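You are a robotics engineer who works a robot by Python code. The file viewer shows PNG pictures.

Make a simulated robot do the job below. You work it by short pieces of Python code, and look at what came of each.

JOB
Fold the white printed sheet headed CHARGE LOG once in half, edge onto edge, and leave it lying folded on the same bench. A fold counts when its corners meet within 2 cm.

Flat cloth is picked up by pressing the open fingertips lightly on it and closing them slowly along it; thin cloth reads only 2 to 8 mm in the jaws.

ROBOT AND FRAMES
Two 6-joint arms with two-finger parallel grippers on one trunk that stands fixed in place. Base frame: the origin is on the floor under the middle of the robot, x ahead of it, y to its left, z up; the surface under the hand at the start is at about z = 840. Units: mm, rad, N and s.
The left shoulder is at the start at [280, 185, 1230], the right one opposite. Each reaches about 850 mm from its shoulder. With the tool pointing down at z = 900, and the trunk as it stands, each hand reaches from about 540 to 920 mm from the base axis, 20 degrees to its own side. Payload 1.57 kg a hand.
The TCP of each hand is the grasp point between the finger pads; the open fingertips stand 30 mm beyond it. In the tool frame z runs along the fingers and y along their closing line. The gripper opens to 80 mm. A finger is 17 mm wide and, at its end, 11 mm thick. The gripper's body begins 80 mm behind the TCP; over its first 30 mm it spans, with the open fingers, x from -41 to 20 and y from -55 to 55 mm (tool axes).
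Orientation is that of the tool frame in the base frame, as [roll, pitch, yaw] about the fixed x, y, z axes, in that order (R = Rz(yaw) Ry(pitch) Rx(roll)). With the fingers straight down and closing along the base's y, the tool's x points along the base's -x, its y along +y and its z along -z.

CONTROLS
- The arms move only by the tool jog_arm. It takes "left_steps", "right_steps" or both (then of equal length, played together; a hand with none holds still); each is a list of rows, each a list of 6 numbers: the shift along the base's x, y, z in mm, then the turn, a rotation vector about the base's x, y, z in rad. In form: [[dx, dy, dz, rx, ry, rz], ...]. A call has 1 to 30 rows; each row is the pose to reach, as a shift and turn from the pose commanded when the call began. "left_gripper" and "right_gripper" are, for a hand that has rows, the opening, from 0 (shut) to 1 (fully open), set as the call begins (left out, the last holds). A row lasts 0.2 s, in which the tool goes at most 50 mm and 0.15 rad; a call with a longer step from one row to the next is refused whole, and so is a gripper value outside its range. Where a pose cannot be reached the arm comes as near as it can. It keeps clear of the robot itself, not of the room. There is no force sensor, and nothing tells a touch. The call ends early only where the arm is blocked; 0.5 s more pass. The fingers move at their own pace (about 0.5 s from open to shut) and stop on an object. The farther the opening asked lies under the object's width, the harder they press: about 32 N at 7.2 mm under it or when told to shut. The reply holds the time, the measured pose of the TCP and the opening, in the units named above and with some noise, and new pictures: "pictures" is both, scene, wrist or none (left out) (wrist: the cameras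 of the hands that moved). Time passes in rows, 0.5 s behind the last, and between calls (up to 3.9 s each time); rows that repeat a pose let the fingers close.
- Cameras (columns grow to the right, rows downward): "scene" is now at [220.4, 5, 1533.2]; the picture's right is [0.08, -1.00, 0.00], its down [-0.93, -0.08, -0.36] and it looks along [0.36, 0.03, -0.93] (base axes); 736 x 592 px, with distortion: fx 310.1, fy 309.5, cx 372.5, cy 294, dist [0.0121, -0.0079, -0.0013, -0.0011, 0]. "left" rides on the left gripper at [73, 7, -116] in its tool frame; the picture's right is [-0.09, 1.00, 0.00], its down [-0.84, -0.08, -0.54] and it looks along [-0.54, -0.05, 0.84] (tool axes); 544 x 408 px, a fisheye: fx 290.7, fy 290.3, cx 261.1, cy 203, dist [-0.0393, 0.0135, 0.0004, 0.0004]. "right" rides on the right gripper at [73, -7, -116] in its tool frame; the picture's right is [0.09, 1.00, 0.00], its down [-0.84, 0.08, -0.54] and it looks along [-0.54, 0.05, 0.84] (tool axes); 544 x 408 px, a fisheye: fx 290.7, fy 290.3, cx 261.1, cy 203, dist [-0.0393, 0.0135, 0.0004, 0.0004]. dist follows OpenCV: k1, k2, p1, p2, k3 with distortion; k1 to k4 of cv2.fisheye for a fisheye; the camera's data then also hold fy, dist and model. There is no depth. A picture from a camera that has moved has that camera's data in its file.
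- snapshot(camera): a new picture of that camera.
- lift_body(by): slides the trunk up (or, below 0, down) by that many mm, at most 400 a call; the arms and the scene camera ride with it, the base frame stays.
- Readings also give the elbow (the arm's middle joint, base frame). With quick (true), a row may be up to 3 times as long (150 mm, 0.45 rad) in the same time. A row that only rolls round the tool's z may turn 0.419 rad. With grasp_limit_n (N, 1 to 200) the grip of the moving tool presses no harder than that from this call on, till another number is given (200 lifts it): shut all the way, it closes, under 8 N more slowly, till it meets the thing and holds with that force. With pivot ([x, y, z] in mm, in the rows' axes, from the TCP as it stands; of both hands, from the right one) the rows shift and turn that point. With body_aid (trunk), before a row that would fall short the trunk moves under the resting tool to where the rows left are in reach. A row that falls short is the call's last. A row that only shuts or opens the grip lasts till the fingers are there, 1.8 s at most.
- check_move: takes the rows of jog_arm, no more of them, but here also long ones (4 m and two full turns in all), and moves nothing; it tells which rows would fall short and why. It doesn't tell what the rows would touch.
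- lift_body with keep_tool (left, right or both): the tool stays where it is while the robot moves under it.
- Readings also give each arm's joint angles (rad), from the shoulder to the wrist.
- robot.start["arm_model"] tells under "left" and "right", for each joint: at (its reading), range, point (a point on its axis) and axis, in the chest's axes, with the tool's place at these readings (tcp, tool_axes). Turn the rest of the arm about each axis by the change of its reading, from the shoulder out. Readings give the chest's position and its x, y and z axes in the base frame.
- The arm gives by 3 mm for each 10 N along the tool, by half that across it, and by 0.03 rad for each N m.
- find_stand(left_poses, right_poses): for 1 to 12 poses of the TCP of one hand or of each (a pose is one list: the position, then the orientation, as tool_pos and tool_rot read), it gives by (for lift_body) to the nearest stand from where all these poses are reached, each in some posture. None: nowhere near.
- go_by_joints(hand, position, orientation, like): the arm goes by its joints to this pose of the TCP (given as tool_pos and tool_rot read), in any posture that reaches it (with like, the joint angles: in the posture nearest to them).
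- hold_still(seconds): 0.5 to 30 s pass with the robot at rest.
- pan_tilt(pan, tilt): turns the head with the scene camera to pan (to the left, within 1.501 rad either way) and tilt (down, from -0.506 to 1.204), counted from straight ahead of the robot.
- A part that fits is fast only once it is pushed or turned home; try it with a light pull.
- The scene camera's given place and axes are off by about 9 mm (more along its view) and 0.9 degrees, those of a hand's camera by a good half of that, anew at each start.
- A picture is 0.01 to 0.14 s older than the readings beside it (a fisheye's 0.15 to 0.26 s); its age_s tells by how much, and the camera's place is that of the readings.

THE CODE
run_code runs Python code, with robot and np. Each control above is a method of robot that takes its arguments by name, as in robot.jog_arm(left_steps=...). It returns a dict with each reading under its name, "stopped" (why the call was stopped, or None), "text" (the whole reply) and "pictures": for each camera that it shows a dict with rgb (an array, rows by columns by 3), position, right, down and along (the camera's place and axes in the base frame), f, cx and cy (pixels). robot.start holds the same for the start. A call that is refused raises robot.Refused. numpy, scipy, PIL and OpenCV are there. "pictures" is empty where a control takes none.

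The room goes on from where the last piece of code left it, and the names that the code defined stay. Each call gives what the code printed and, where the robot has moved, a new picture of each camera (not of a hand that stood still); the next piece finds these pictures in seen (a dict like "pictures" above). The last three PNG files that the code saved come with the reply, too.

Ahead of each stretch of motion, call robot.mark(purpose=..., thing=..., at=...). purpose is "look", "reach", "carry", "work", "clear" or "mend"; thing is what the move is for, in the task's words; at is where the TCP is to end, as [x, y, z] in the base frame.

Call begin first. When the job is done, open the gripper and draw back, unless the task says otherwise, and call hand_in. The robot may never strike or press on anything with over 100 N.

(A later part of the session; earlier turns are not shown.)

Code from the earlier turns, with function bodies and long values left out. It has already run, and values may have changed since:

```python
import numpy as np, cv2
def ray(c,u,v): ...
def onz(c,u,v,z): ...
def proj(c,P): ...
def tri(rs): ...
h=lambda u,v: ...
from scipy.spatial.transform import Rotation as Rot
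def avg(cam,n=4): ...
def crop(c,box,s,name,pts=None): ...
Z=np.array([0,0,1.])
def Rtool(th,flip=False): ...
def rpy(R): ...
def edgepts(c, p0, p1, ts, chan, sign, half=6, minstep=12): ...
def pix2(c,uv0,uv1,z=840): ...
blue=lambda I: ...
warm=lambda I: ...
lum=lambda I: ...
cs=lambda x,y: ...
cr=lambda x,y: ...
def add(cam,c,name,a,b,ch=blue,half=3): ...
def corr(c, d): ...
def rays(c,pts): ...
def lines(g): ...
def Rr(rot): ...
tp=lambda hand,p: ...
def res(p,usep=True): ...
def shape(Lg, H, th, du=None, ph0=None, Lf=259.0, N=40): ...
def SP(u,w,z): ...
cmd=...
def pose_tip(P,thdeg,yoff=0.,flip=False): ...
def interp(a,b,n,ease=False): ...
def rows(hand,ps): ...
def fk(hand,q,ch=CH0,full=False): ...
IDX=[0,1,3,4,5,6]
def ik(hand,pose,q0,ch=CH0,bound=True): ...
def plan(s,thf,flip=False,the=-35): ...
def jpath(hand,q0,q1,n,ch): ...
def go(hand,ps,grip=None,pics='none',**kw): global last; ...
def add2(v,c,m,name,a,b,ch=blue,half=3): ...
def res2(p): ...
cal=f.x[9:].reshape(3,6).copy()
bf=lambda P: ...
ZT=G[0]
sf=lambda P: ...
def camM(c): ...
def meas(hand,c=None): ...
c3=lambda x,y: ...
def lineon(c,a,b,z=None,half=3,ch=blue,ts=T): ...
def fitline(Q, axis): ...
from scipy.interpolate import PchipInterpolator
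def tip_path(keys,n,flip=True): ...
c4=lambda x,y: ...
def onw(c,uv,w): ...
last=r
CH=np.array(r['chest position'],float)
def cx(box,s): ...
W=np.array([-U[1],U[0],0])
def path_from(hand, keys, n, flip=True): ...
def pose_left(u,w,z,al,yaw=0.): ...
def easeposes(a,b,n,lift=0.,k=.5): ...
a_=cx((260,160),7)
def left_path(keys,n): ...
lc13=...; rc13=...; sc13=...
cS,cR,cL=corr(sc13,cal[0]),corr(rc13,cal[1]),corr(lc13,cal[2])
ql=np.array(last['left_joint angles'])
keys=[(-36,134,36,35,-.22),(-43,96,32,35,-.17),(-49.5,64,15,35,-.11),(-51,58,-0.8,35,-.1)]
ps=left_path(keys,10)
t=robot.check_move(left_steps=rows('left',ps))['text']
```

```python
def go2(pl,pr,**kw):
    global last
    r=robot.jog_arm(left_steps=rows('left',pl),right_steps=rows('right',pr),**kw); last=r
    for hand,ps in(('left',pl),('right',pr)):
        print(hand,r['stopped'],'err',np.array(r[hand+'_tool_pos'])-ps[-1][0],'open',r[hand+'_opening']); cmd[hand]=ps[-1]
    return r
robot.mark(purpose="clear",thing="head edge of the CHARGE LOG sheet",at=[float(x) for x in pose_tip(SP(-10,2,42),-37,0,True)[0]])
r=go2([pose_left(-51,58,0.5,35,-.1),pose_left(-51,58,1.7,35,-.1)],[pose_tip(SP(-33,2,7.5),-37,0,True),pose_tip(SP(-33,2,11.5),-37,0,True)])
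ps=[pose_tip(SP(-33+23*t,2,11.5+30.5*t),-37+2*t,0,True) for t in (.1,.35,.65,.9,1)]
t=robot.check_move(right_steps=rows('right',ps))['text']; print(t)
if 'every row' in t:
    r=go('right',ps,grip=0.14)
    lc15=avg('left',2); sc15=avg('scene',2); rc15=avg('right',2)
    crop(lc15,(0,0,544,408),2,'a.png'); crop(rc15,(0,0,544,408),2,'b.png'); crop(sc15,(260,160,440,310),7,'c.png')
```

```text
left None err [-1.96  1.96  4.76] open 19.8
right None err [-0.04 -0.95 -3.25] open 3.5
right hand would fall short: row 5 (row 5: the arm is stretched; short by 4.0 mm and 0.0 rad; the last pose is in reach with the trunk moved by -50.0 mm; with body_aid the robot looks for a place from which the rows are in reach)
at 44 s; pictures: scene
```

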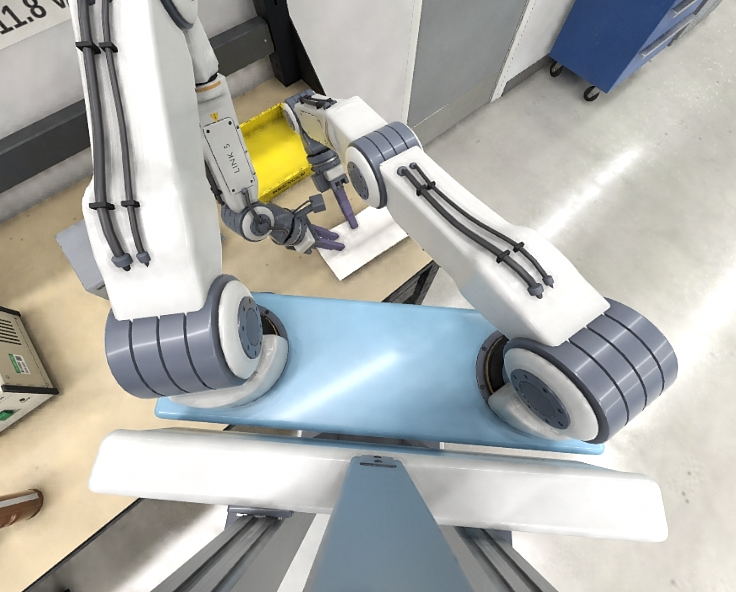

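```python
ps=[pose_tip(SP(-33+21*t,2,11.5+32*t),-37+9*t,0,True) for t in (.1,.35,.65,.9,1)]
t=robot.check_move(right_steps=rows('right',ps))['text']; print(t)
if 'every row' in t:
    r=go('right',ps,grip=0.14)
    lc15=avg('left',2); sc15=avg('scene',2); rc15=avg('right',2)
    crop(lc15,(0,0,544,408),2,'a.png'); crop(rc15,(0,0,544,408),2,'b.png'); crop(sc15,(260,160,440,310),7,'c.png')
```

```text
every row is in reach
stopped None t 45.6 pos [662.6 106.9 909.7] err [-1.58  0.77 -1.18] roterr [ 2.54 -3.22 -2.78] open 11.3 q [-0.65  1.33  0.    0.85 -0.01  1.44 -1.58]
at 46 s; pictures: scene, right, left, a.png, b.png, c.png
```

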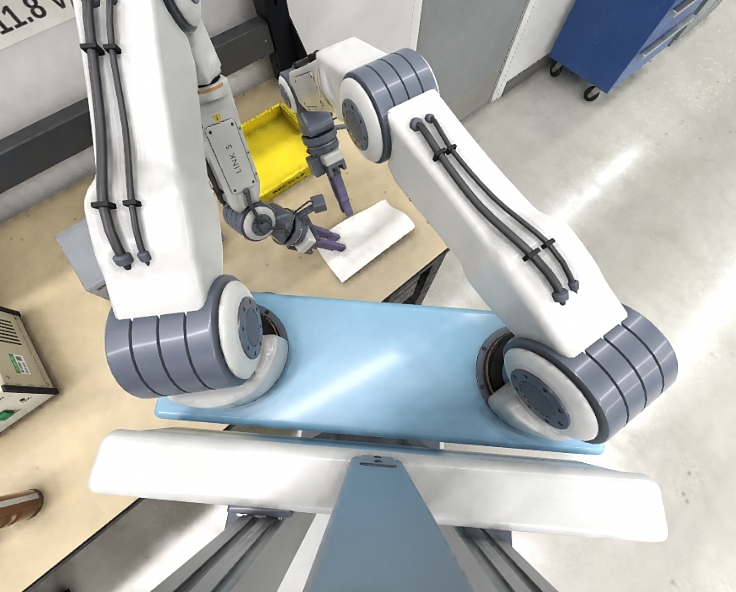

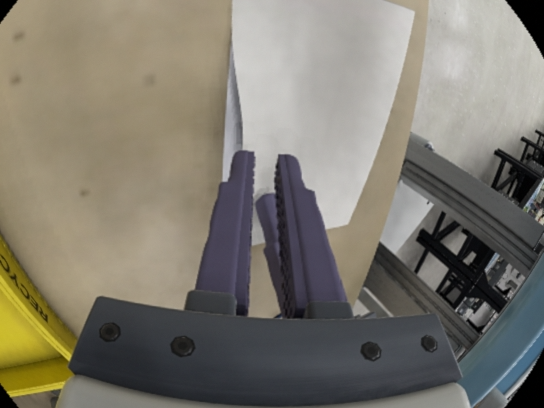

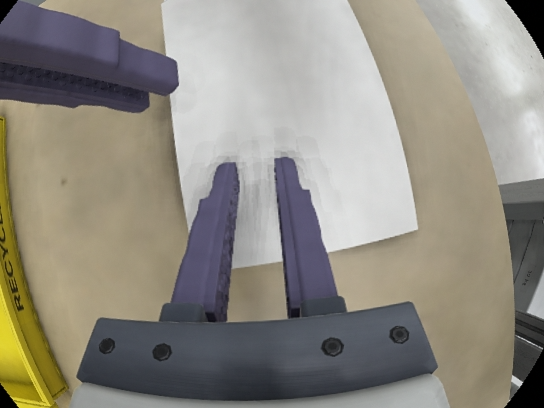

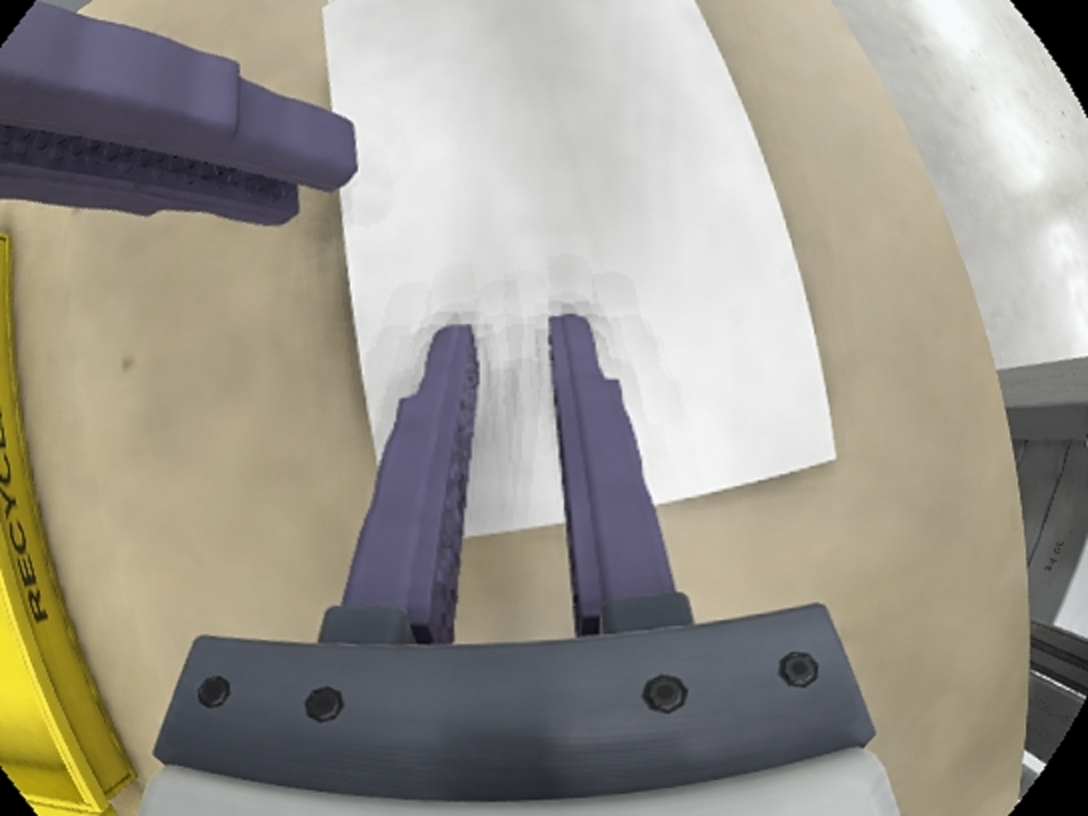

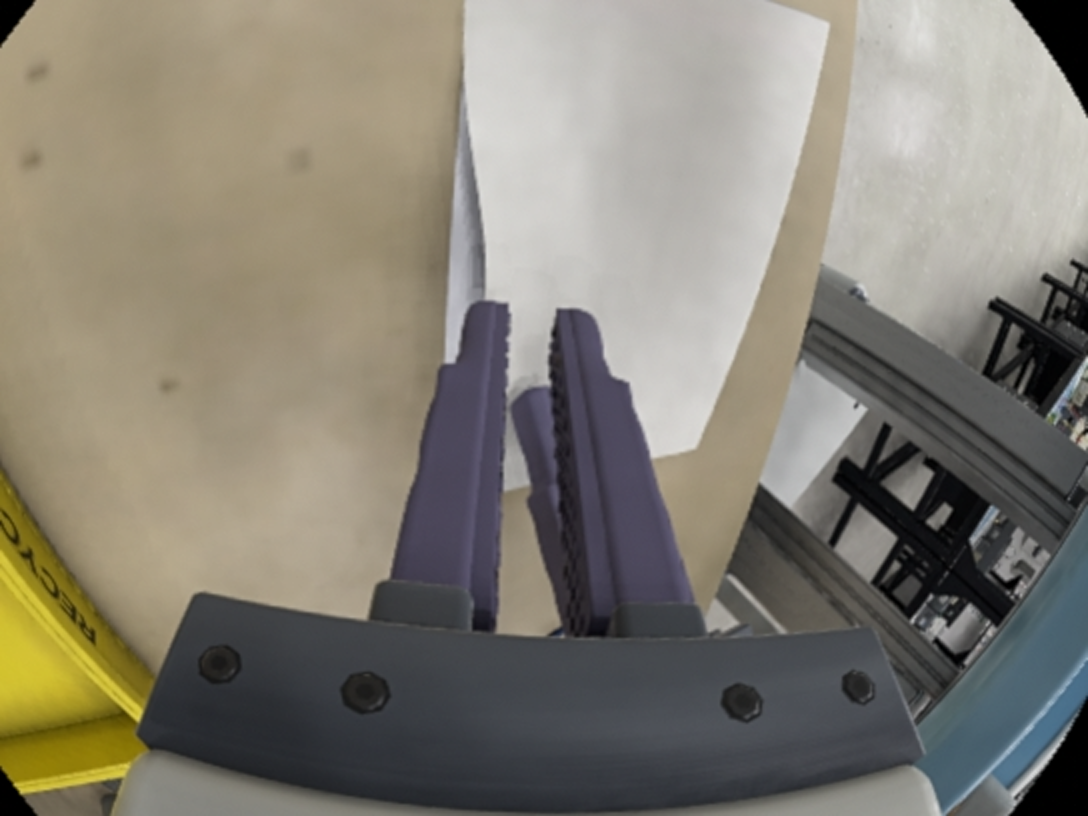

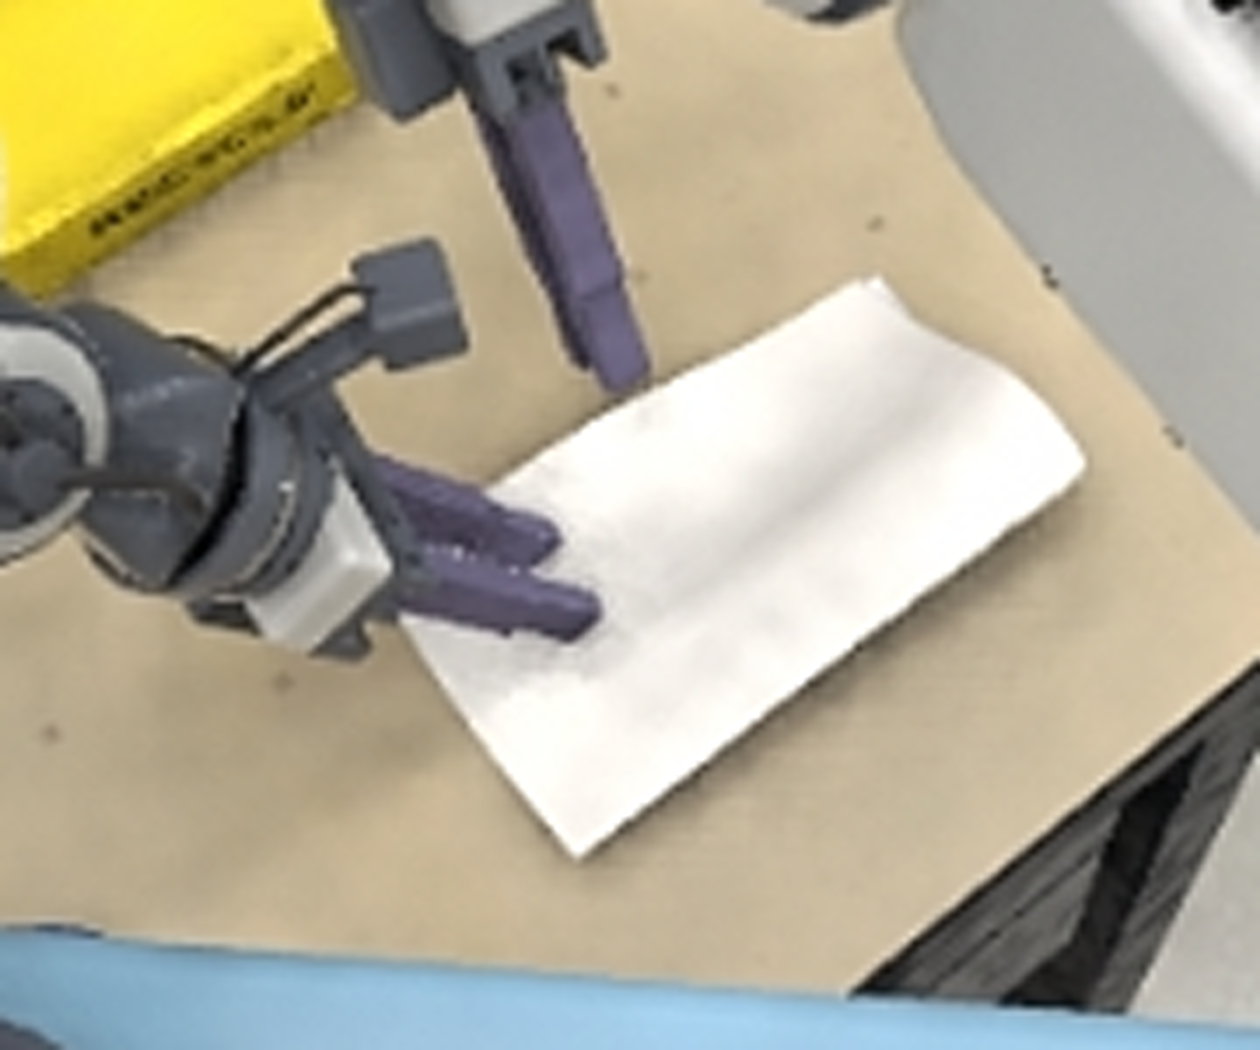

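```python
sc15=avg('scene',4)
cS,cR,cL=corr(sc15,cal[0]),corr(rc15,cal[1]),corr(lc15,cal[2])
crop(sc15,(365,185,425,245),16,'a.png'); crop(rc15,(200,0,280,200),5,'b.png'); crop(lc15,(140,0,220,120),8,'c.png')
print('bottom far edge R',[sf(onz(cR,*h(*p),ZT+1)).round(1) for p in [(462,90),(454,180),(448,270),(445,360)]])
print('top edge R z=6',[sf(onz(cR,*h(*p),ZT+6)).round(1) for p in [(465,3),(464,80),(474,160),(484,240),(486,295)]])
print('top edge L z=6',[sf(onz(cL,*h(*p),ZT+6)).round(1) for p in [(323,10),(329,110),(345,250),(359,350),(378,460)]])
print('top edge S z=6',[sf(onz(cS,*a_(*p),ZT+6)).round(1) for p in [(492,484),(600,414),(700,366),(860,280),(880,278)]])
print('left edge L z=4',[sf(onz(cL,*h(*p),ZT+4)).round(1) for p in [(468,537),(560,524),(660,503)]])
print('fold left',[sf(x) if i==0 else x for i,x in enumerate(tri([ray(cS,*a_(578,860)),ray(cL,*h(836,459))]))],sf(tri([ray(cR,*h(697,449)),ray(cL,*h(836,459))])[0]))
print('fold right',[sf(x) if i==0 else x for i,x in enumerate(tri([ray(cS,*a_(1085,465)),ray(cR,*h(829,22))]))])
```

```text
bottom far edge R [array([ -3.9, -60.2,   1. ]), array([ -3.5, -31.3,   1. ]), array([-3.3, -1. ,  1. ]), array([-3.6, 32.7,  1. ])]
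top edge R z=6 [array([ -0.3, -87.4,   6. ]), array([ -2.2, -63.5,   6. ]), array([ -7.5, -38.6,   6. ]), array([-13. , -12.2,   6. ]), array([-15.3,   7.3,   6. ])]
top edge L z=6 [array([ -2.6, -93.1,   6. ]), array([ -3.6, -40.8,   6. ]), array([-5. , 13.7,  6. ]), array([-5.4, 45.9,  6. ]), array([-5.6, 78.9,  6. ])]
top edge S z=6 [array([-6.1, 50.5,  6. ]), array([-2.9,  4.2,  6. ]), array([ -5.9, -35.9,   6. ]), array([  -7.5, -103.8,    6. ]), array([ -10.8, -110.3,    6. ])]
left edge L z=4 [array([-27.3, 105.6,   4. ]), array([-54.2, 106.4,   4. ]), array([-83.6, 106. ,   4. ])]
fold left [array([-141.51,  103.01,    6.63]), [2.1, 2.1]] [-139.81  103.56   10.73]
fold right [array([-127.63, -110.84,   35.85]), [0.6, 0.6]]
at 46 s; pictures: a.png, b.png, c.png
```

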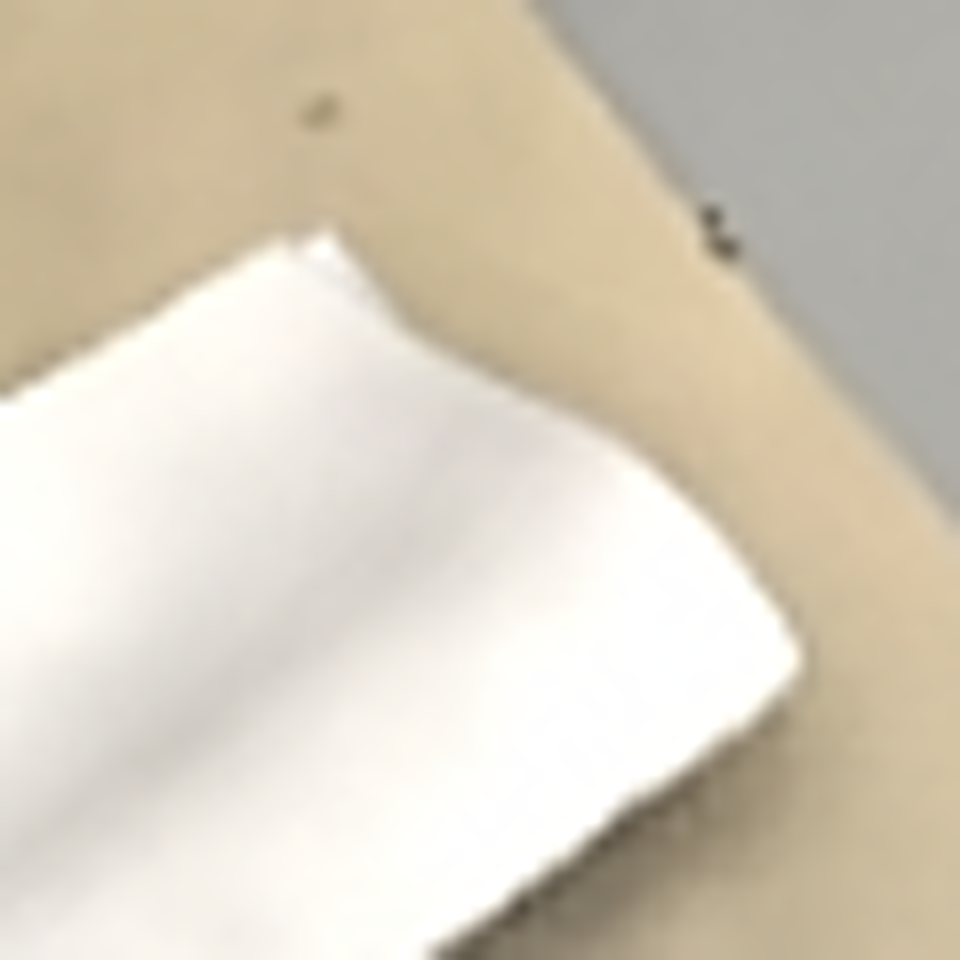

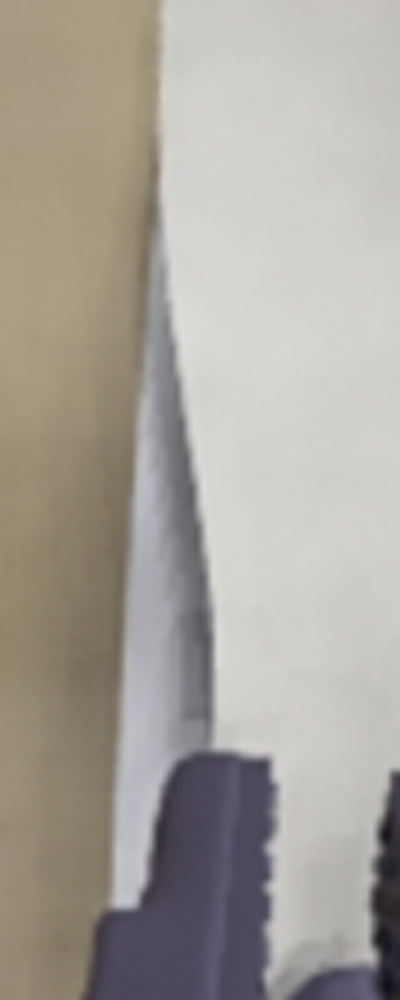

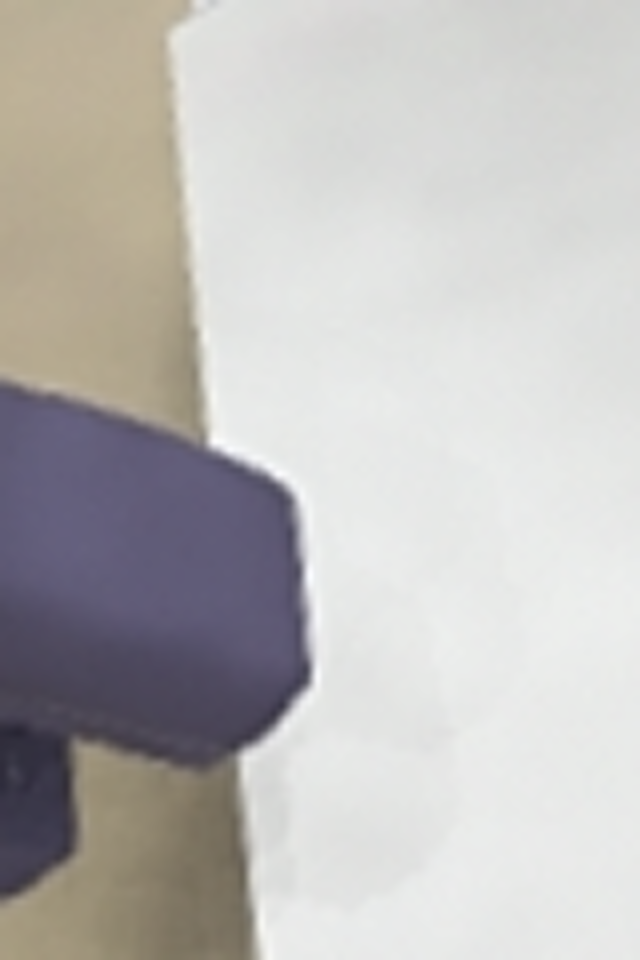

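```python
def pose_r(u,w,z,th,psi):
    R=Rot.from_rotvec(-W*np.radians(th)).as_matrix()@Rot.from_rotvec(Z*np.radians(psi)).as_matrix()@Rtool(0,True)
    return (SP(u,w,z)-R@np.array([0,0,30.]),R)
print(np.abs(pose_r(-12,2,43.5,-28,0)[1]-cmd['right'][1]).max())
def r_path(keys,n,k=.5):
    K=np.array(keys,float); d=np.r_[0,np.cumsum(np.sqrt((np.diff(K[:,:3],axis=0)**2).sum(1)+(2*np.diff(K[:,3]))**2+(1.5*np.diff(K[:,4]))**2))]
    F=PchipInterpolator(d/d[-1],K); out=[]
    for i in range(1,n+1):
        t=i/n; out.append(pose_r(*F((1-k)*t+k*t*t*(3-2*t))))
    return out
keys=[(-12,2,43.5,-28,0),(-25,-14,66,-22,-15),(-65,-24,72,-10,-50),(-102,-14,60,0,-82),(-116,-4,46,0,-90)]
ps=r_path(keys,16,.3)
pr=[pose_r(u,-2,z,0,-90) for u,z in((-124,30),(-133,17),(-137,9),(-137,3),(-137,0))]
def box(pose,lo,hi,n=5):
    g=np.stack(np.meshgrid(*[np.linspace(a,b,n) for a,b in zip(lo,hi)]),-1).reshape(-1,3); return pose[0]+g@pose[1].T
def handpts(pose,side,yw=55):
    cy=7 if side=='left' else -7
    return np.vstack([box(pose,(-41,-yw,-125),(22,yw,-80),7),box(pose,(-40,-42,-270),(40,42,-125),8),box(pose,(52,cy-18,-150),(100,cy+18,-105)),box(pose,(-9,-yw+3,-80),(9,yw-3,30),7)])
from scipy.spatial.distance import cdist
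Lp=handpts(cmd['left'],'left',43)
q=np.array(last['right_joint angles'])
for p in ps+pr+[pose_r(-137,-52,10,0,-90),pose_r(-137,48,10,0,-90),pose_r(-137,48,0,0,-90)]:
    q,e=ik('right',p,q,CH); print(q[IDX],round(e,1),'gap',cdist(handpts(p,'right'),Lp).min().round(),'elb',sf(fk('right',q,CH,True)[2][3]).round())
Rs=[cmd['right'][1]]+[R for p,R in ps]; print(max(Rot.from_matrix(b@a.T).magnitude() for a,b in zip(Rs,Rs[1:])))
print(robot.check_move(right_steps=rows('right',ps+pr+[pose_r(-137,-52,10,0,-90),pose_r(-137,48,10,0,-90),pose_r(-137,48,0,0,-90)]))['text'])
```

```text
1.7519873876650198e-17
[-0.64  1.28  0.93 -0.01  1.4  -1.54] 0.0 gap 29.0 elb [-155.    4.  424.]
[-0.63  1.22  1.03 -0.02  1.33 -1.47] 0.0 gap 26.0 elb [-160.    1.  443.]
[-0.63  1.16  1.12 -0.02  1.26 -1.4 ] 0.0 gap 23.0 elb [-165.   -1.  462.]
[-0.62  1.11  1.22 -0.02  1.18 -1.31] 0.0 gap 19.0 elb [-171.   -3.  479.]
[-0.61  1.05  1.33 -0.02  1.09 -1.21] 0.0 gap 15.0 elb [-178.   -5.  496.]
[-0.61  1.    1.43 -0.02  1.   -1.09] 0.0 gap 10.0 elb [-186.   -6.  512.]
[-0.6   0.94  1.54 -0.02  0.9  -0.97] 0.0 gap 8.0 elb [-194.   -8.  528.]
[-0.59  0.9   1.64 -0.02  0.81 -0.85] 0.0 gap 8.0 elb [-202.   -9.  541.]
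[-0.59  0.85  1.73 -0.02  0.72 -0.72] 0.0 gap 7.0 elb [-210.   -9.  552.]
[-0.59  0.82  1.82 -0.02  0.61 -0.6 ] 0.0 gap 6.0 elb [-217.   -9.  563.]
[-0.59  0.79  1.91 -0.01  0.51 -0.48] 0.0 gap 3.0 elb [-224.   -8.  571.]
[-0.59  0.76  1.99 -0.    0.42 -0.36] 0.0 gap 4.0 elb [-228.   -7.  576.]
[-0.6   0.75  2.04 -0.    0.35 -0.26] 0.0 gap 3.0 elb [-230.   -6.  579.]
[-0.6   0.75  2.07  0.    0.32 -0.18] 0.0 gap 3.0 elb [-230.   -4.  579.]
[-0.61  0.76  2.09  0.    0.29 -0.11] 0.0 gap 5.0 elb [-228.   -2.  576.]
[-0.62  0.77  2.11  0.    0.26 -0.05] 0.0 gap 4.0 elb [-225.    1.  573.]
[-0.63  0.81  2.13  0.    0.2  -0.04] 0.0 gap 7.0 elb [-217.    2.  563.]
[-0.63  0.85  2.15  0.    0.15 -0.04] 0.0 gap 16.0 elb [-211.    1.  555.]
[-0.63  0.87  2.16  0.    0.12 -0.04] 0.0 gap 21.0 elb [-207.    1.  549.]
[-0.63  0.89  2.15  0.    0.11 -0.04] 0.0 gap 22.0 elb [-203.    1.  544.]
[-0.63  0.9   2.15  0.    0.1  -0.04] 0.0 gap 22.0 elb [-202.    1.  541.]
[-0.48  0.87  2.13  0.    0.14 -0.19] 0.0 gap 51.0 elb [-211.  -38.  549.]
[-0.77  0.87  2.15  0.    0.13  0.1 ] 0.0 gap 8.0 elb [-208.   41.  550.]
[-0.77  0.9   2.14  0.    0.11  0.1 ] 0.0 gap 7.0 elb [-203.   41.  541.]
0.13759267790889124
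every row is in reach
at 46 s; pictures: scene
```

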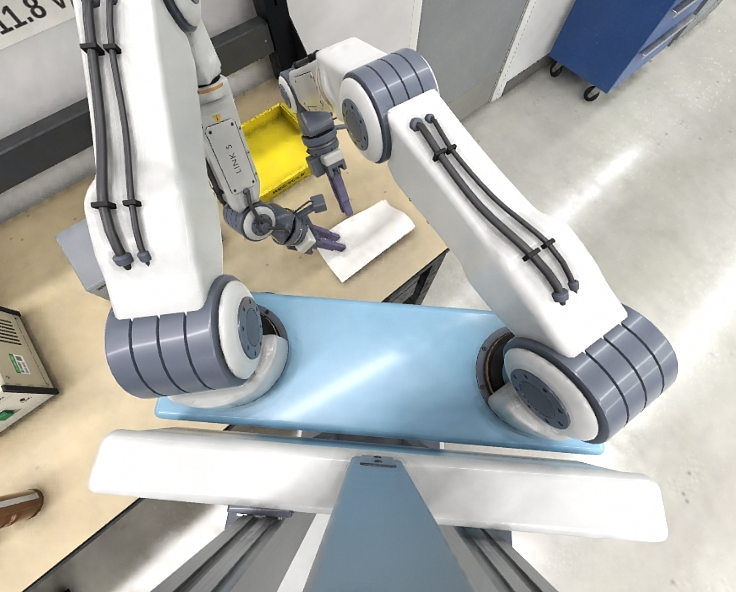

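```python
keys=[(-12,2,43.5,-28,0),(-20,-26,60,-23,-13),(-52,-52,68,-11,-48),(-90,-58,62,0,-82),(-108,-57,48,0,-90)]
ps=r_path(keys,15,.2)+[pose_r(u,-56,z,0,-90) for u,z in((-119,33),(-129,20),(-135,12),(-137,7),(-137,2.5),(-137,0))]
print([cdist(handpts(p,'right',43),Lp).min().round() for p in ps])
Rs=[cmd['right'][1]]+[R for p,R in ps]; print(max(Rot.from_matrix(b@a.T).magnitude() for a,b in zip(Rs,Rs[1:])))
t=robot.check_move(right_steps=rows('right',ps))['text']; print(t)
if 'every row' in t:
    robot.mark(purpose="work",thing="crease the fold of the CHARGE LOG sheet",at=[float(x) for x in ps[-1][0]])
    r=go('right',ps,grip=0.56)
    lc16=avg('left',2); sc16=avg('scene',2); rc16=avg('right',2)
    crop(lc16,(0,0,544,408),2,'a.png'); crop(rc16,(0,0,544,408),2,'b.png'); crop(sc16,(260,160,440,310),7,'c.png')
```

```text
[np.float64(43.0), np.float64(41.0), np.float64(41.0), np.float64(40.0), np.float64(39.0), np.float64(39.0), np.float64(39.0), np.float64(40.0), np.float64(41.0), np.float64(44.0), np.float64(49.0), np.float64(53.0), np.float64(57.0), np.float64(60.0), np.float64(62.0), np.float64(62.0), np.float64(63.0), np.float64(65.0), np.float64(66.0), np.float64(66.0), np.float64(66.0)]
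0.15007070944291978
every row is in reach
stopped None t 50.7 pos [589.8 -26.  871.3] err [-1.46 -0.26  0.41] roterr [ 2.95 -2.77 -1.98] open 44.1 q [-0.47  0.9   0.    2.12  0.01  0.12 -0.2 ]
at 51 s; pictures: scene, right, a.png, b.png, c.png
```

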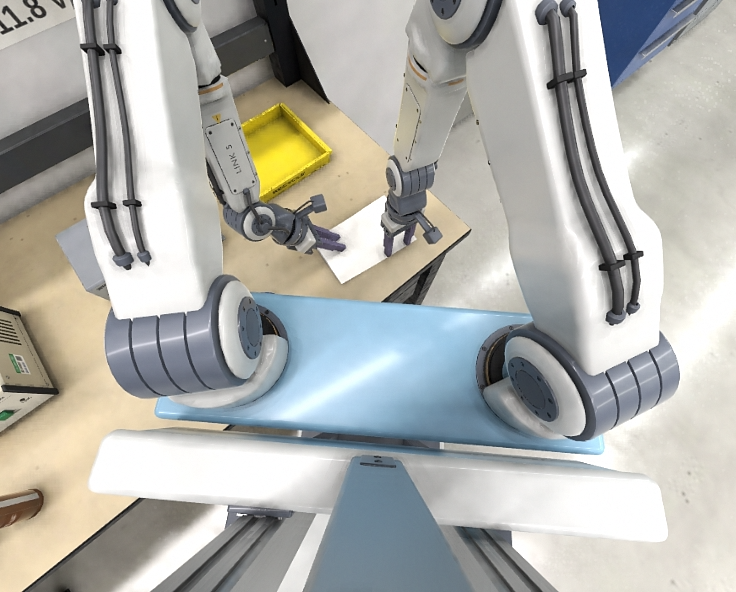

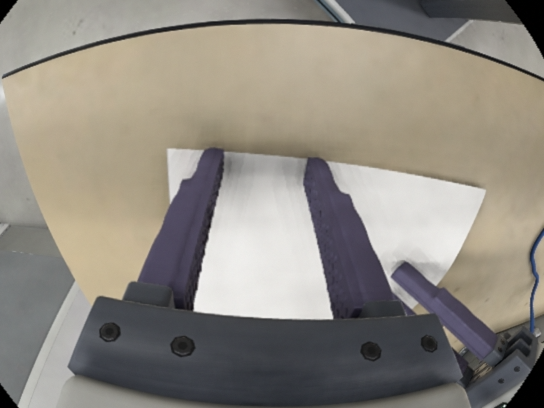

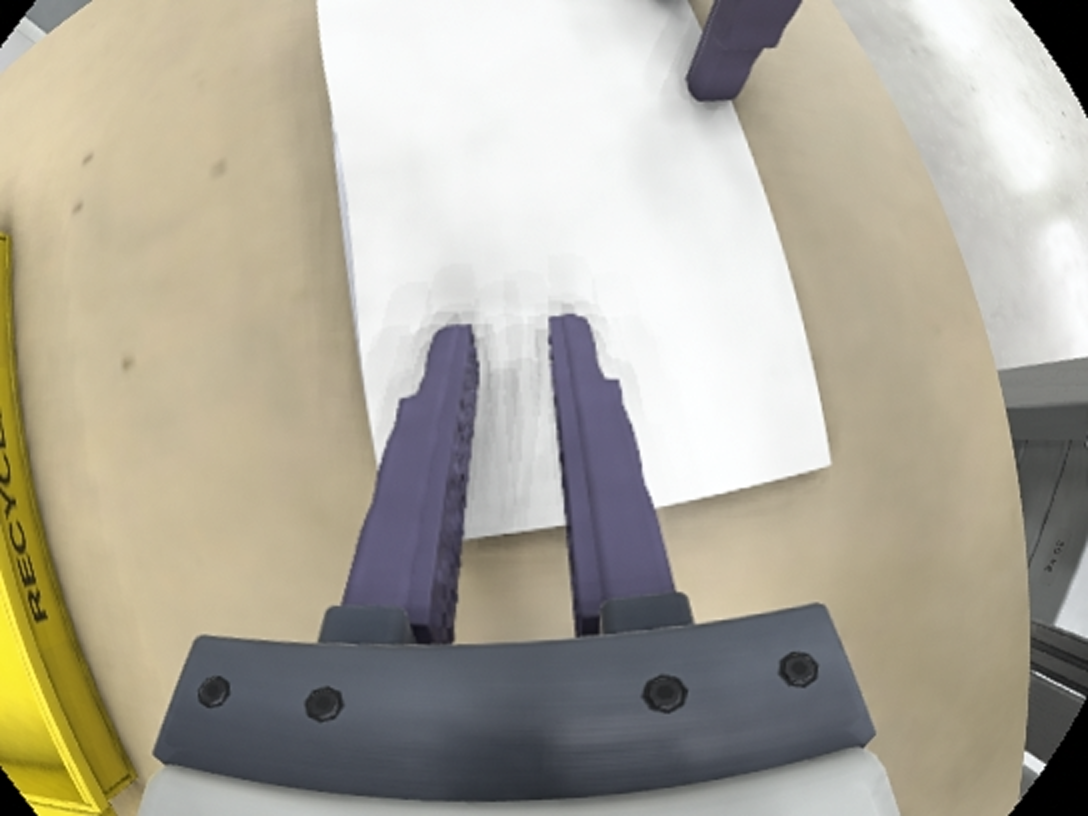

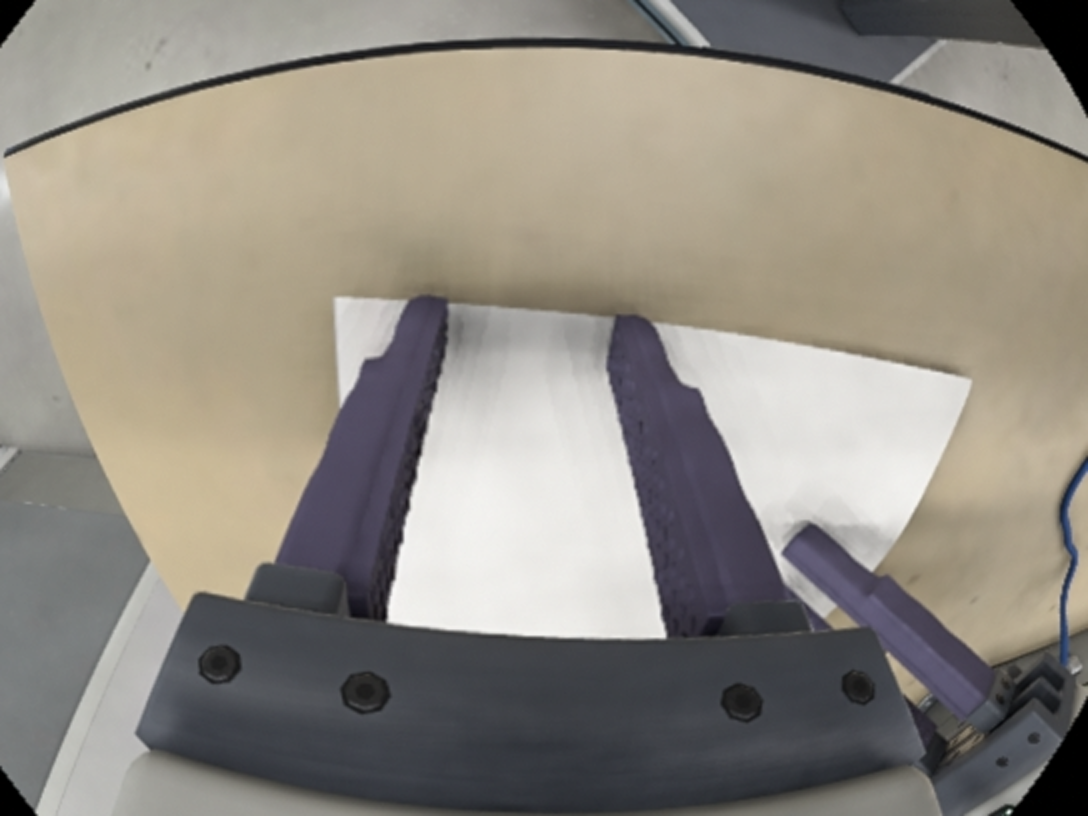

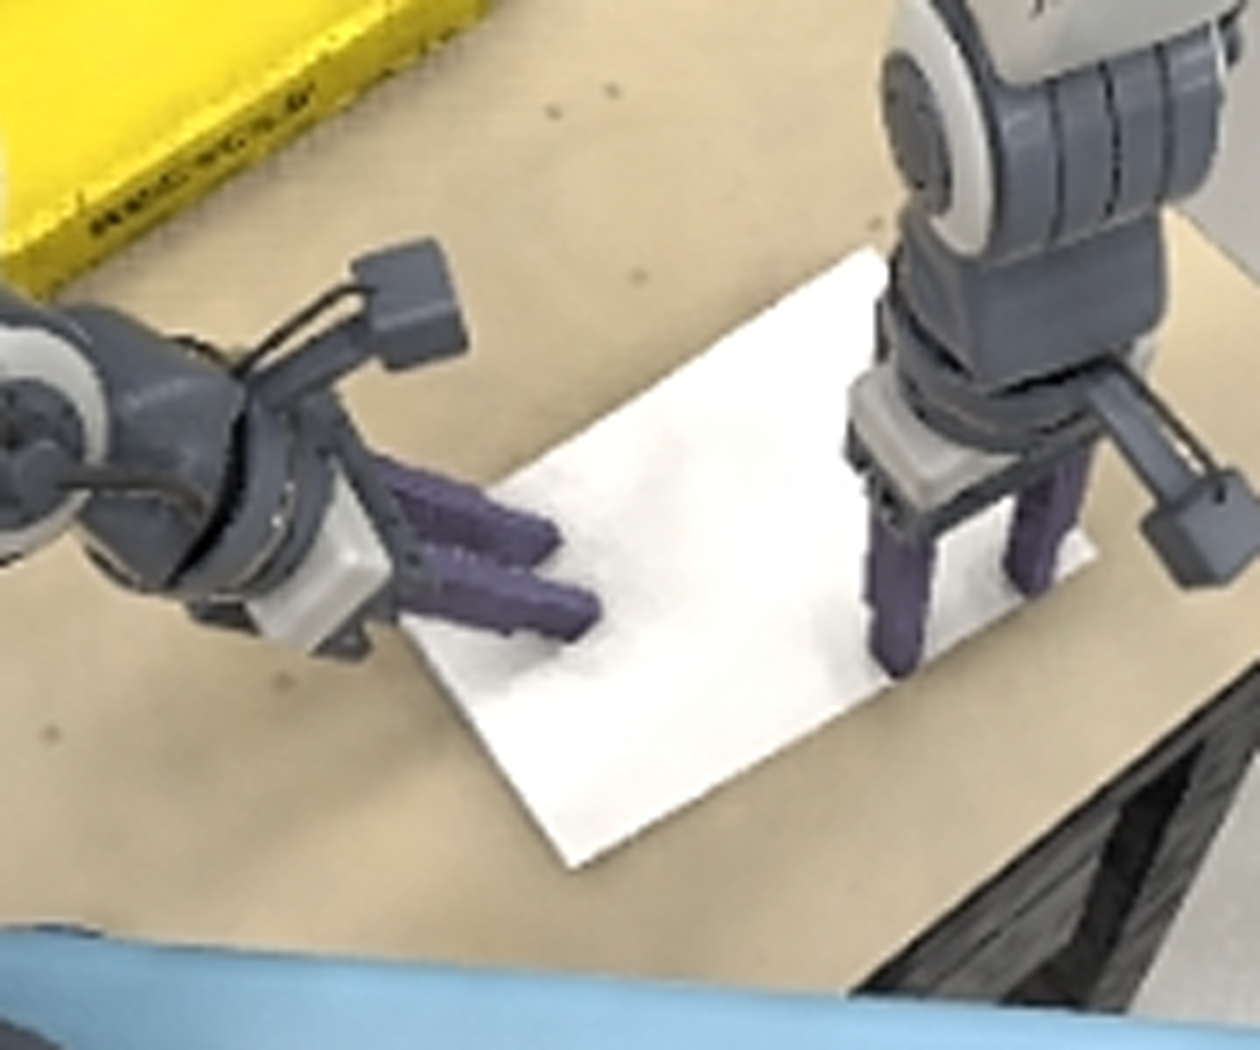

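```python
r=go('right',[pose_r(-137,-56,z,0,-90) for z in (-2.5,-4.5)])
lc17=avg('left',2); sc17=avg('scene',2); rc17=avg('right',2)
cS,cR,cL=corr(sc17,cal[0]),corr(rc17,cal[1]),corr(lc17,cal[2])
p,R=meas('right',rc17); print('tips',sf(p+R@[0,0,30]))
print('fold',sf(onz(cR,*h(334,297),ZT+1)),sf(onz(cR,*h(971,379),ZT+1)),sf(tri([ray(cR,*h(971,379)),ray(cL,*h(830,465))])[0]))
print('A at z',[sf(onz(cS,*a_(868,245),ZT+z)).round() for z in (0,10,20,30)])
crop(lc17,(0,0,544,408),2,'a.png'); crop(rc17,(0,0,544,408),2,'b.png'); crop(sc17,(260,160,440,310),7,'c.png')
```

```text
stopped None t 51.6 pos [589.8 -26.1 871.2] err [-1.46 -0.36  4.81] roterr [ 3.57 -3.55 -1.98] open 43.8 q [-0.47  0.9   0.    2.12  0.01  0.11 -0.2 ]
tips [-135.99  -56.44    1.62]
fold [-143.93 -111.27    1.  ] [-140.64  108.29    1.  ] [-140.98  107.16    1.85]
A at z [array([   7., -118.,   -0.]), array([   1., -113.,   10.]), array([  -5., -108.,   20.]), array([ -11., -104.,   30.])]
at 52 s; pictures: scene, a.png, b.png, c.png
```

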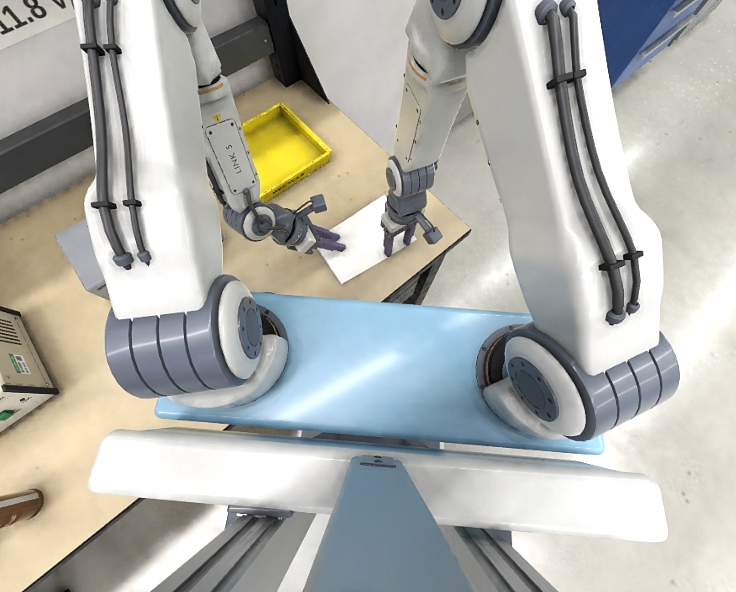

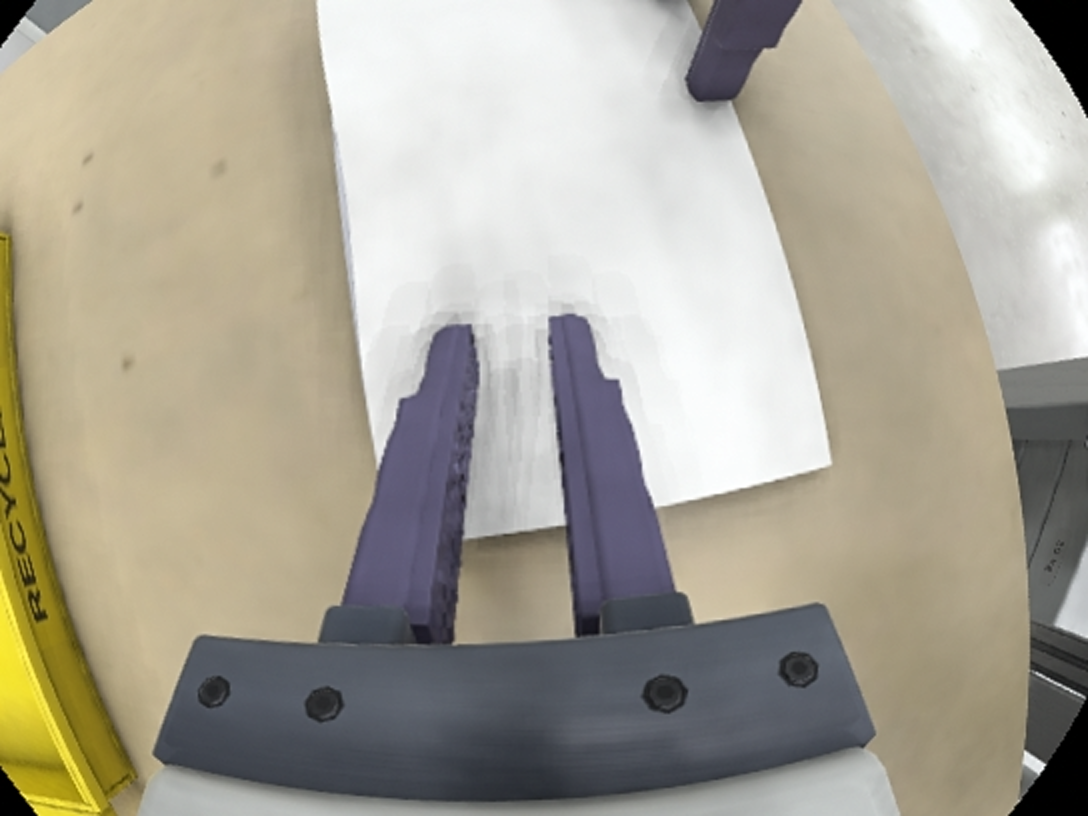

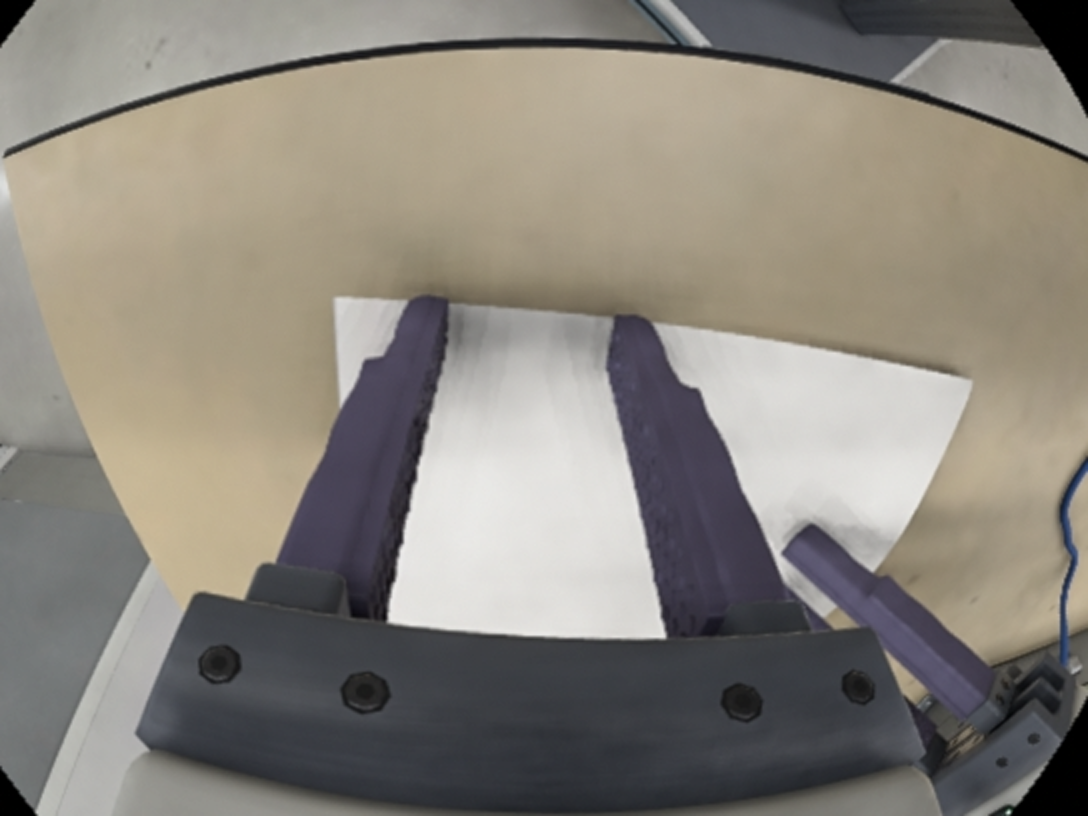

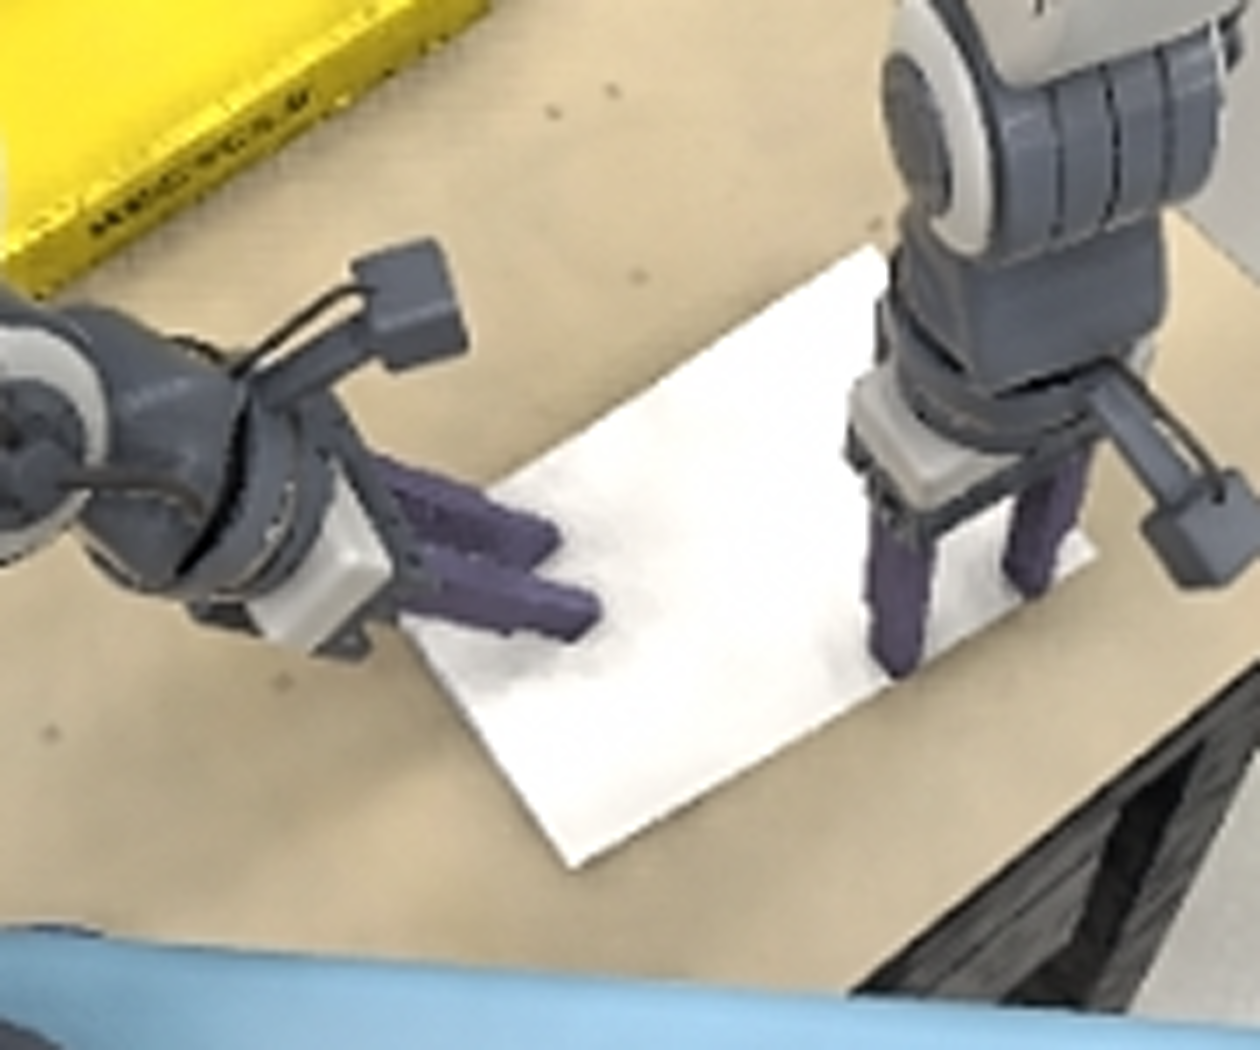

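```python
for th in (0,4,8):
    ps=r_path([(-137,-56,-4.5,0,-90),(-137,-52,12,0,-90),(-136,0,20,th/2,-90),(-134.5,49,12,th,-90),(-134,53,-3.5,th,-90)],12,.3)
    q=np.array(last['right_joint angles']); qs=[]
    for p in ps: q,e=ik('right',p,q,CH); qs.append(q[[4,5]].round(2).tolist())
    print(th,min(cdist(handpts(p,'right',43),Lp).min().round() for p in ps),qs,robot.check_move(right_steps=rows('right',ps))['text'])
print([sf(x).round() for x in fk('right',q,CH,True)[2]]); print([sf(x).round() for x in fk('left',np.array(last['left_joint angles']),CH,True)[2]])
```

```text
0 6.0 [[0.0, 0.13], [0.0, 0.14], [0.0, 0.15], [0.0, 0.15], [0.0, 0.15], [0.0, 0.14], [0.0, 0.14], [0.0, 0.14], [0.0, 0.14], [0.0, 0.14], [0.0, 0.13], [0.0, 0.11]] every row is in reach
4 12.0 [[0.0, 0.13], [0.0, 0.14], [0.0, 0.14], [0.01, 0.12], [0.02, 0.11], [0.02, 0.09], [0.0, 0.07], [-0.05, 0.04], [-0.2, 0.03], [-0.45, 0.02], [-1.11, 0.01], [-2.63, 0.02]] right hand would fall short: row 12 (row 12: the arm can't take that pose from this posture; short by 10.0 mm and 0.0 rad; another posture of the arm reaches the last pose; with body_aid the robot looks for a place from which the rows are in reach)
8 19.0 [[0.0, 0.13], [0.0, 0.14], [0.01, 0.13], [0.03, 0.1], [0.06, 0.06], [0.12, 0.03], [-0.02, -0.01], [0.09, -0.06], [0.12, -0.09], [0.14, -0.11], [0.14, -0.13], [0.12, -0.14]] every row is in reach
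[array([-480.,   13.,  264.]), array([-480.,   13.,  364.]), array([-404.,   23.,  425.]), array([-203.,   49.,  541.]), array([-169.,   53.,  447.]), array([-170.,   53.,  249.]), array([-160.,   53.,  180.])]
[array([-250.,  303.,  264.]), array([-250.,  303.,  364.]), array([-174.,  265.,  414.]), array([ 19., 169., 501.]), array([ 21., 168., 401.]), array([-38., 198., 214.]), array([-42., 158., 157.])]
at 52 s; pictures: scene
```

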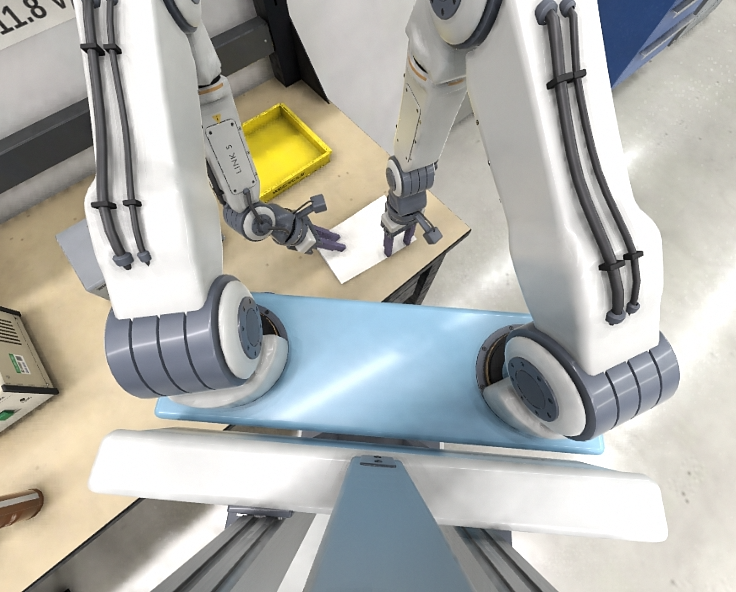

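```python
ps=r_path([(-137,-56,-4.5,0,-90),(-137,-53,12,0,-90),(-135,0,20,4.5,-90),(-132,50,13,9,-90),(-131.5,53,2,9,-90)],11,.3)+[pose_r(-131.5,53,z,9,-90) for z in(-1.5,-3.2,-3.2)]
t=robot.check_move(right_steps=rows('right',ps))['text']; print(t,min(cdist(handpts(p,'right',43),Lp).min().round() for p in ps))
if 'every row' in t:
    robot.mark(purpose="work",thing="crease the fold of the CHARGE LOG sheet",at=[float(x) for x in ps[-1][0]])
    r=go('right',ps)
    lc18=avg('left',2); sc18=avg('scene',2); rc18=avg('right',2)
    crop(lc18,(0,0,544,408),2,'a.png'); crop(rc18,(0,0,544,408),2,'b.png'); crop(sc18,(260,160,440,310),7,'c.png')
```

```text
every row is in reach 19.0
stopped None t 54.4 pos [523.2  60.4 872.8] err [-0.95  0.24  5.48] roterr [ 0.57  1.82 -4.73] open 44.7 q [-0.8   0.89  0.    2.26  0.13 -0.16  0.  ]
at 54 s; pictures: scene, right, a.png, b.png, c.png
```

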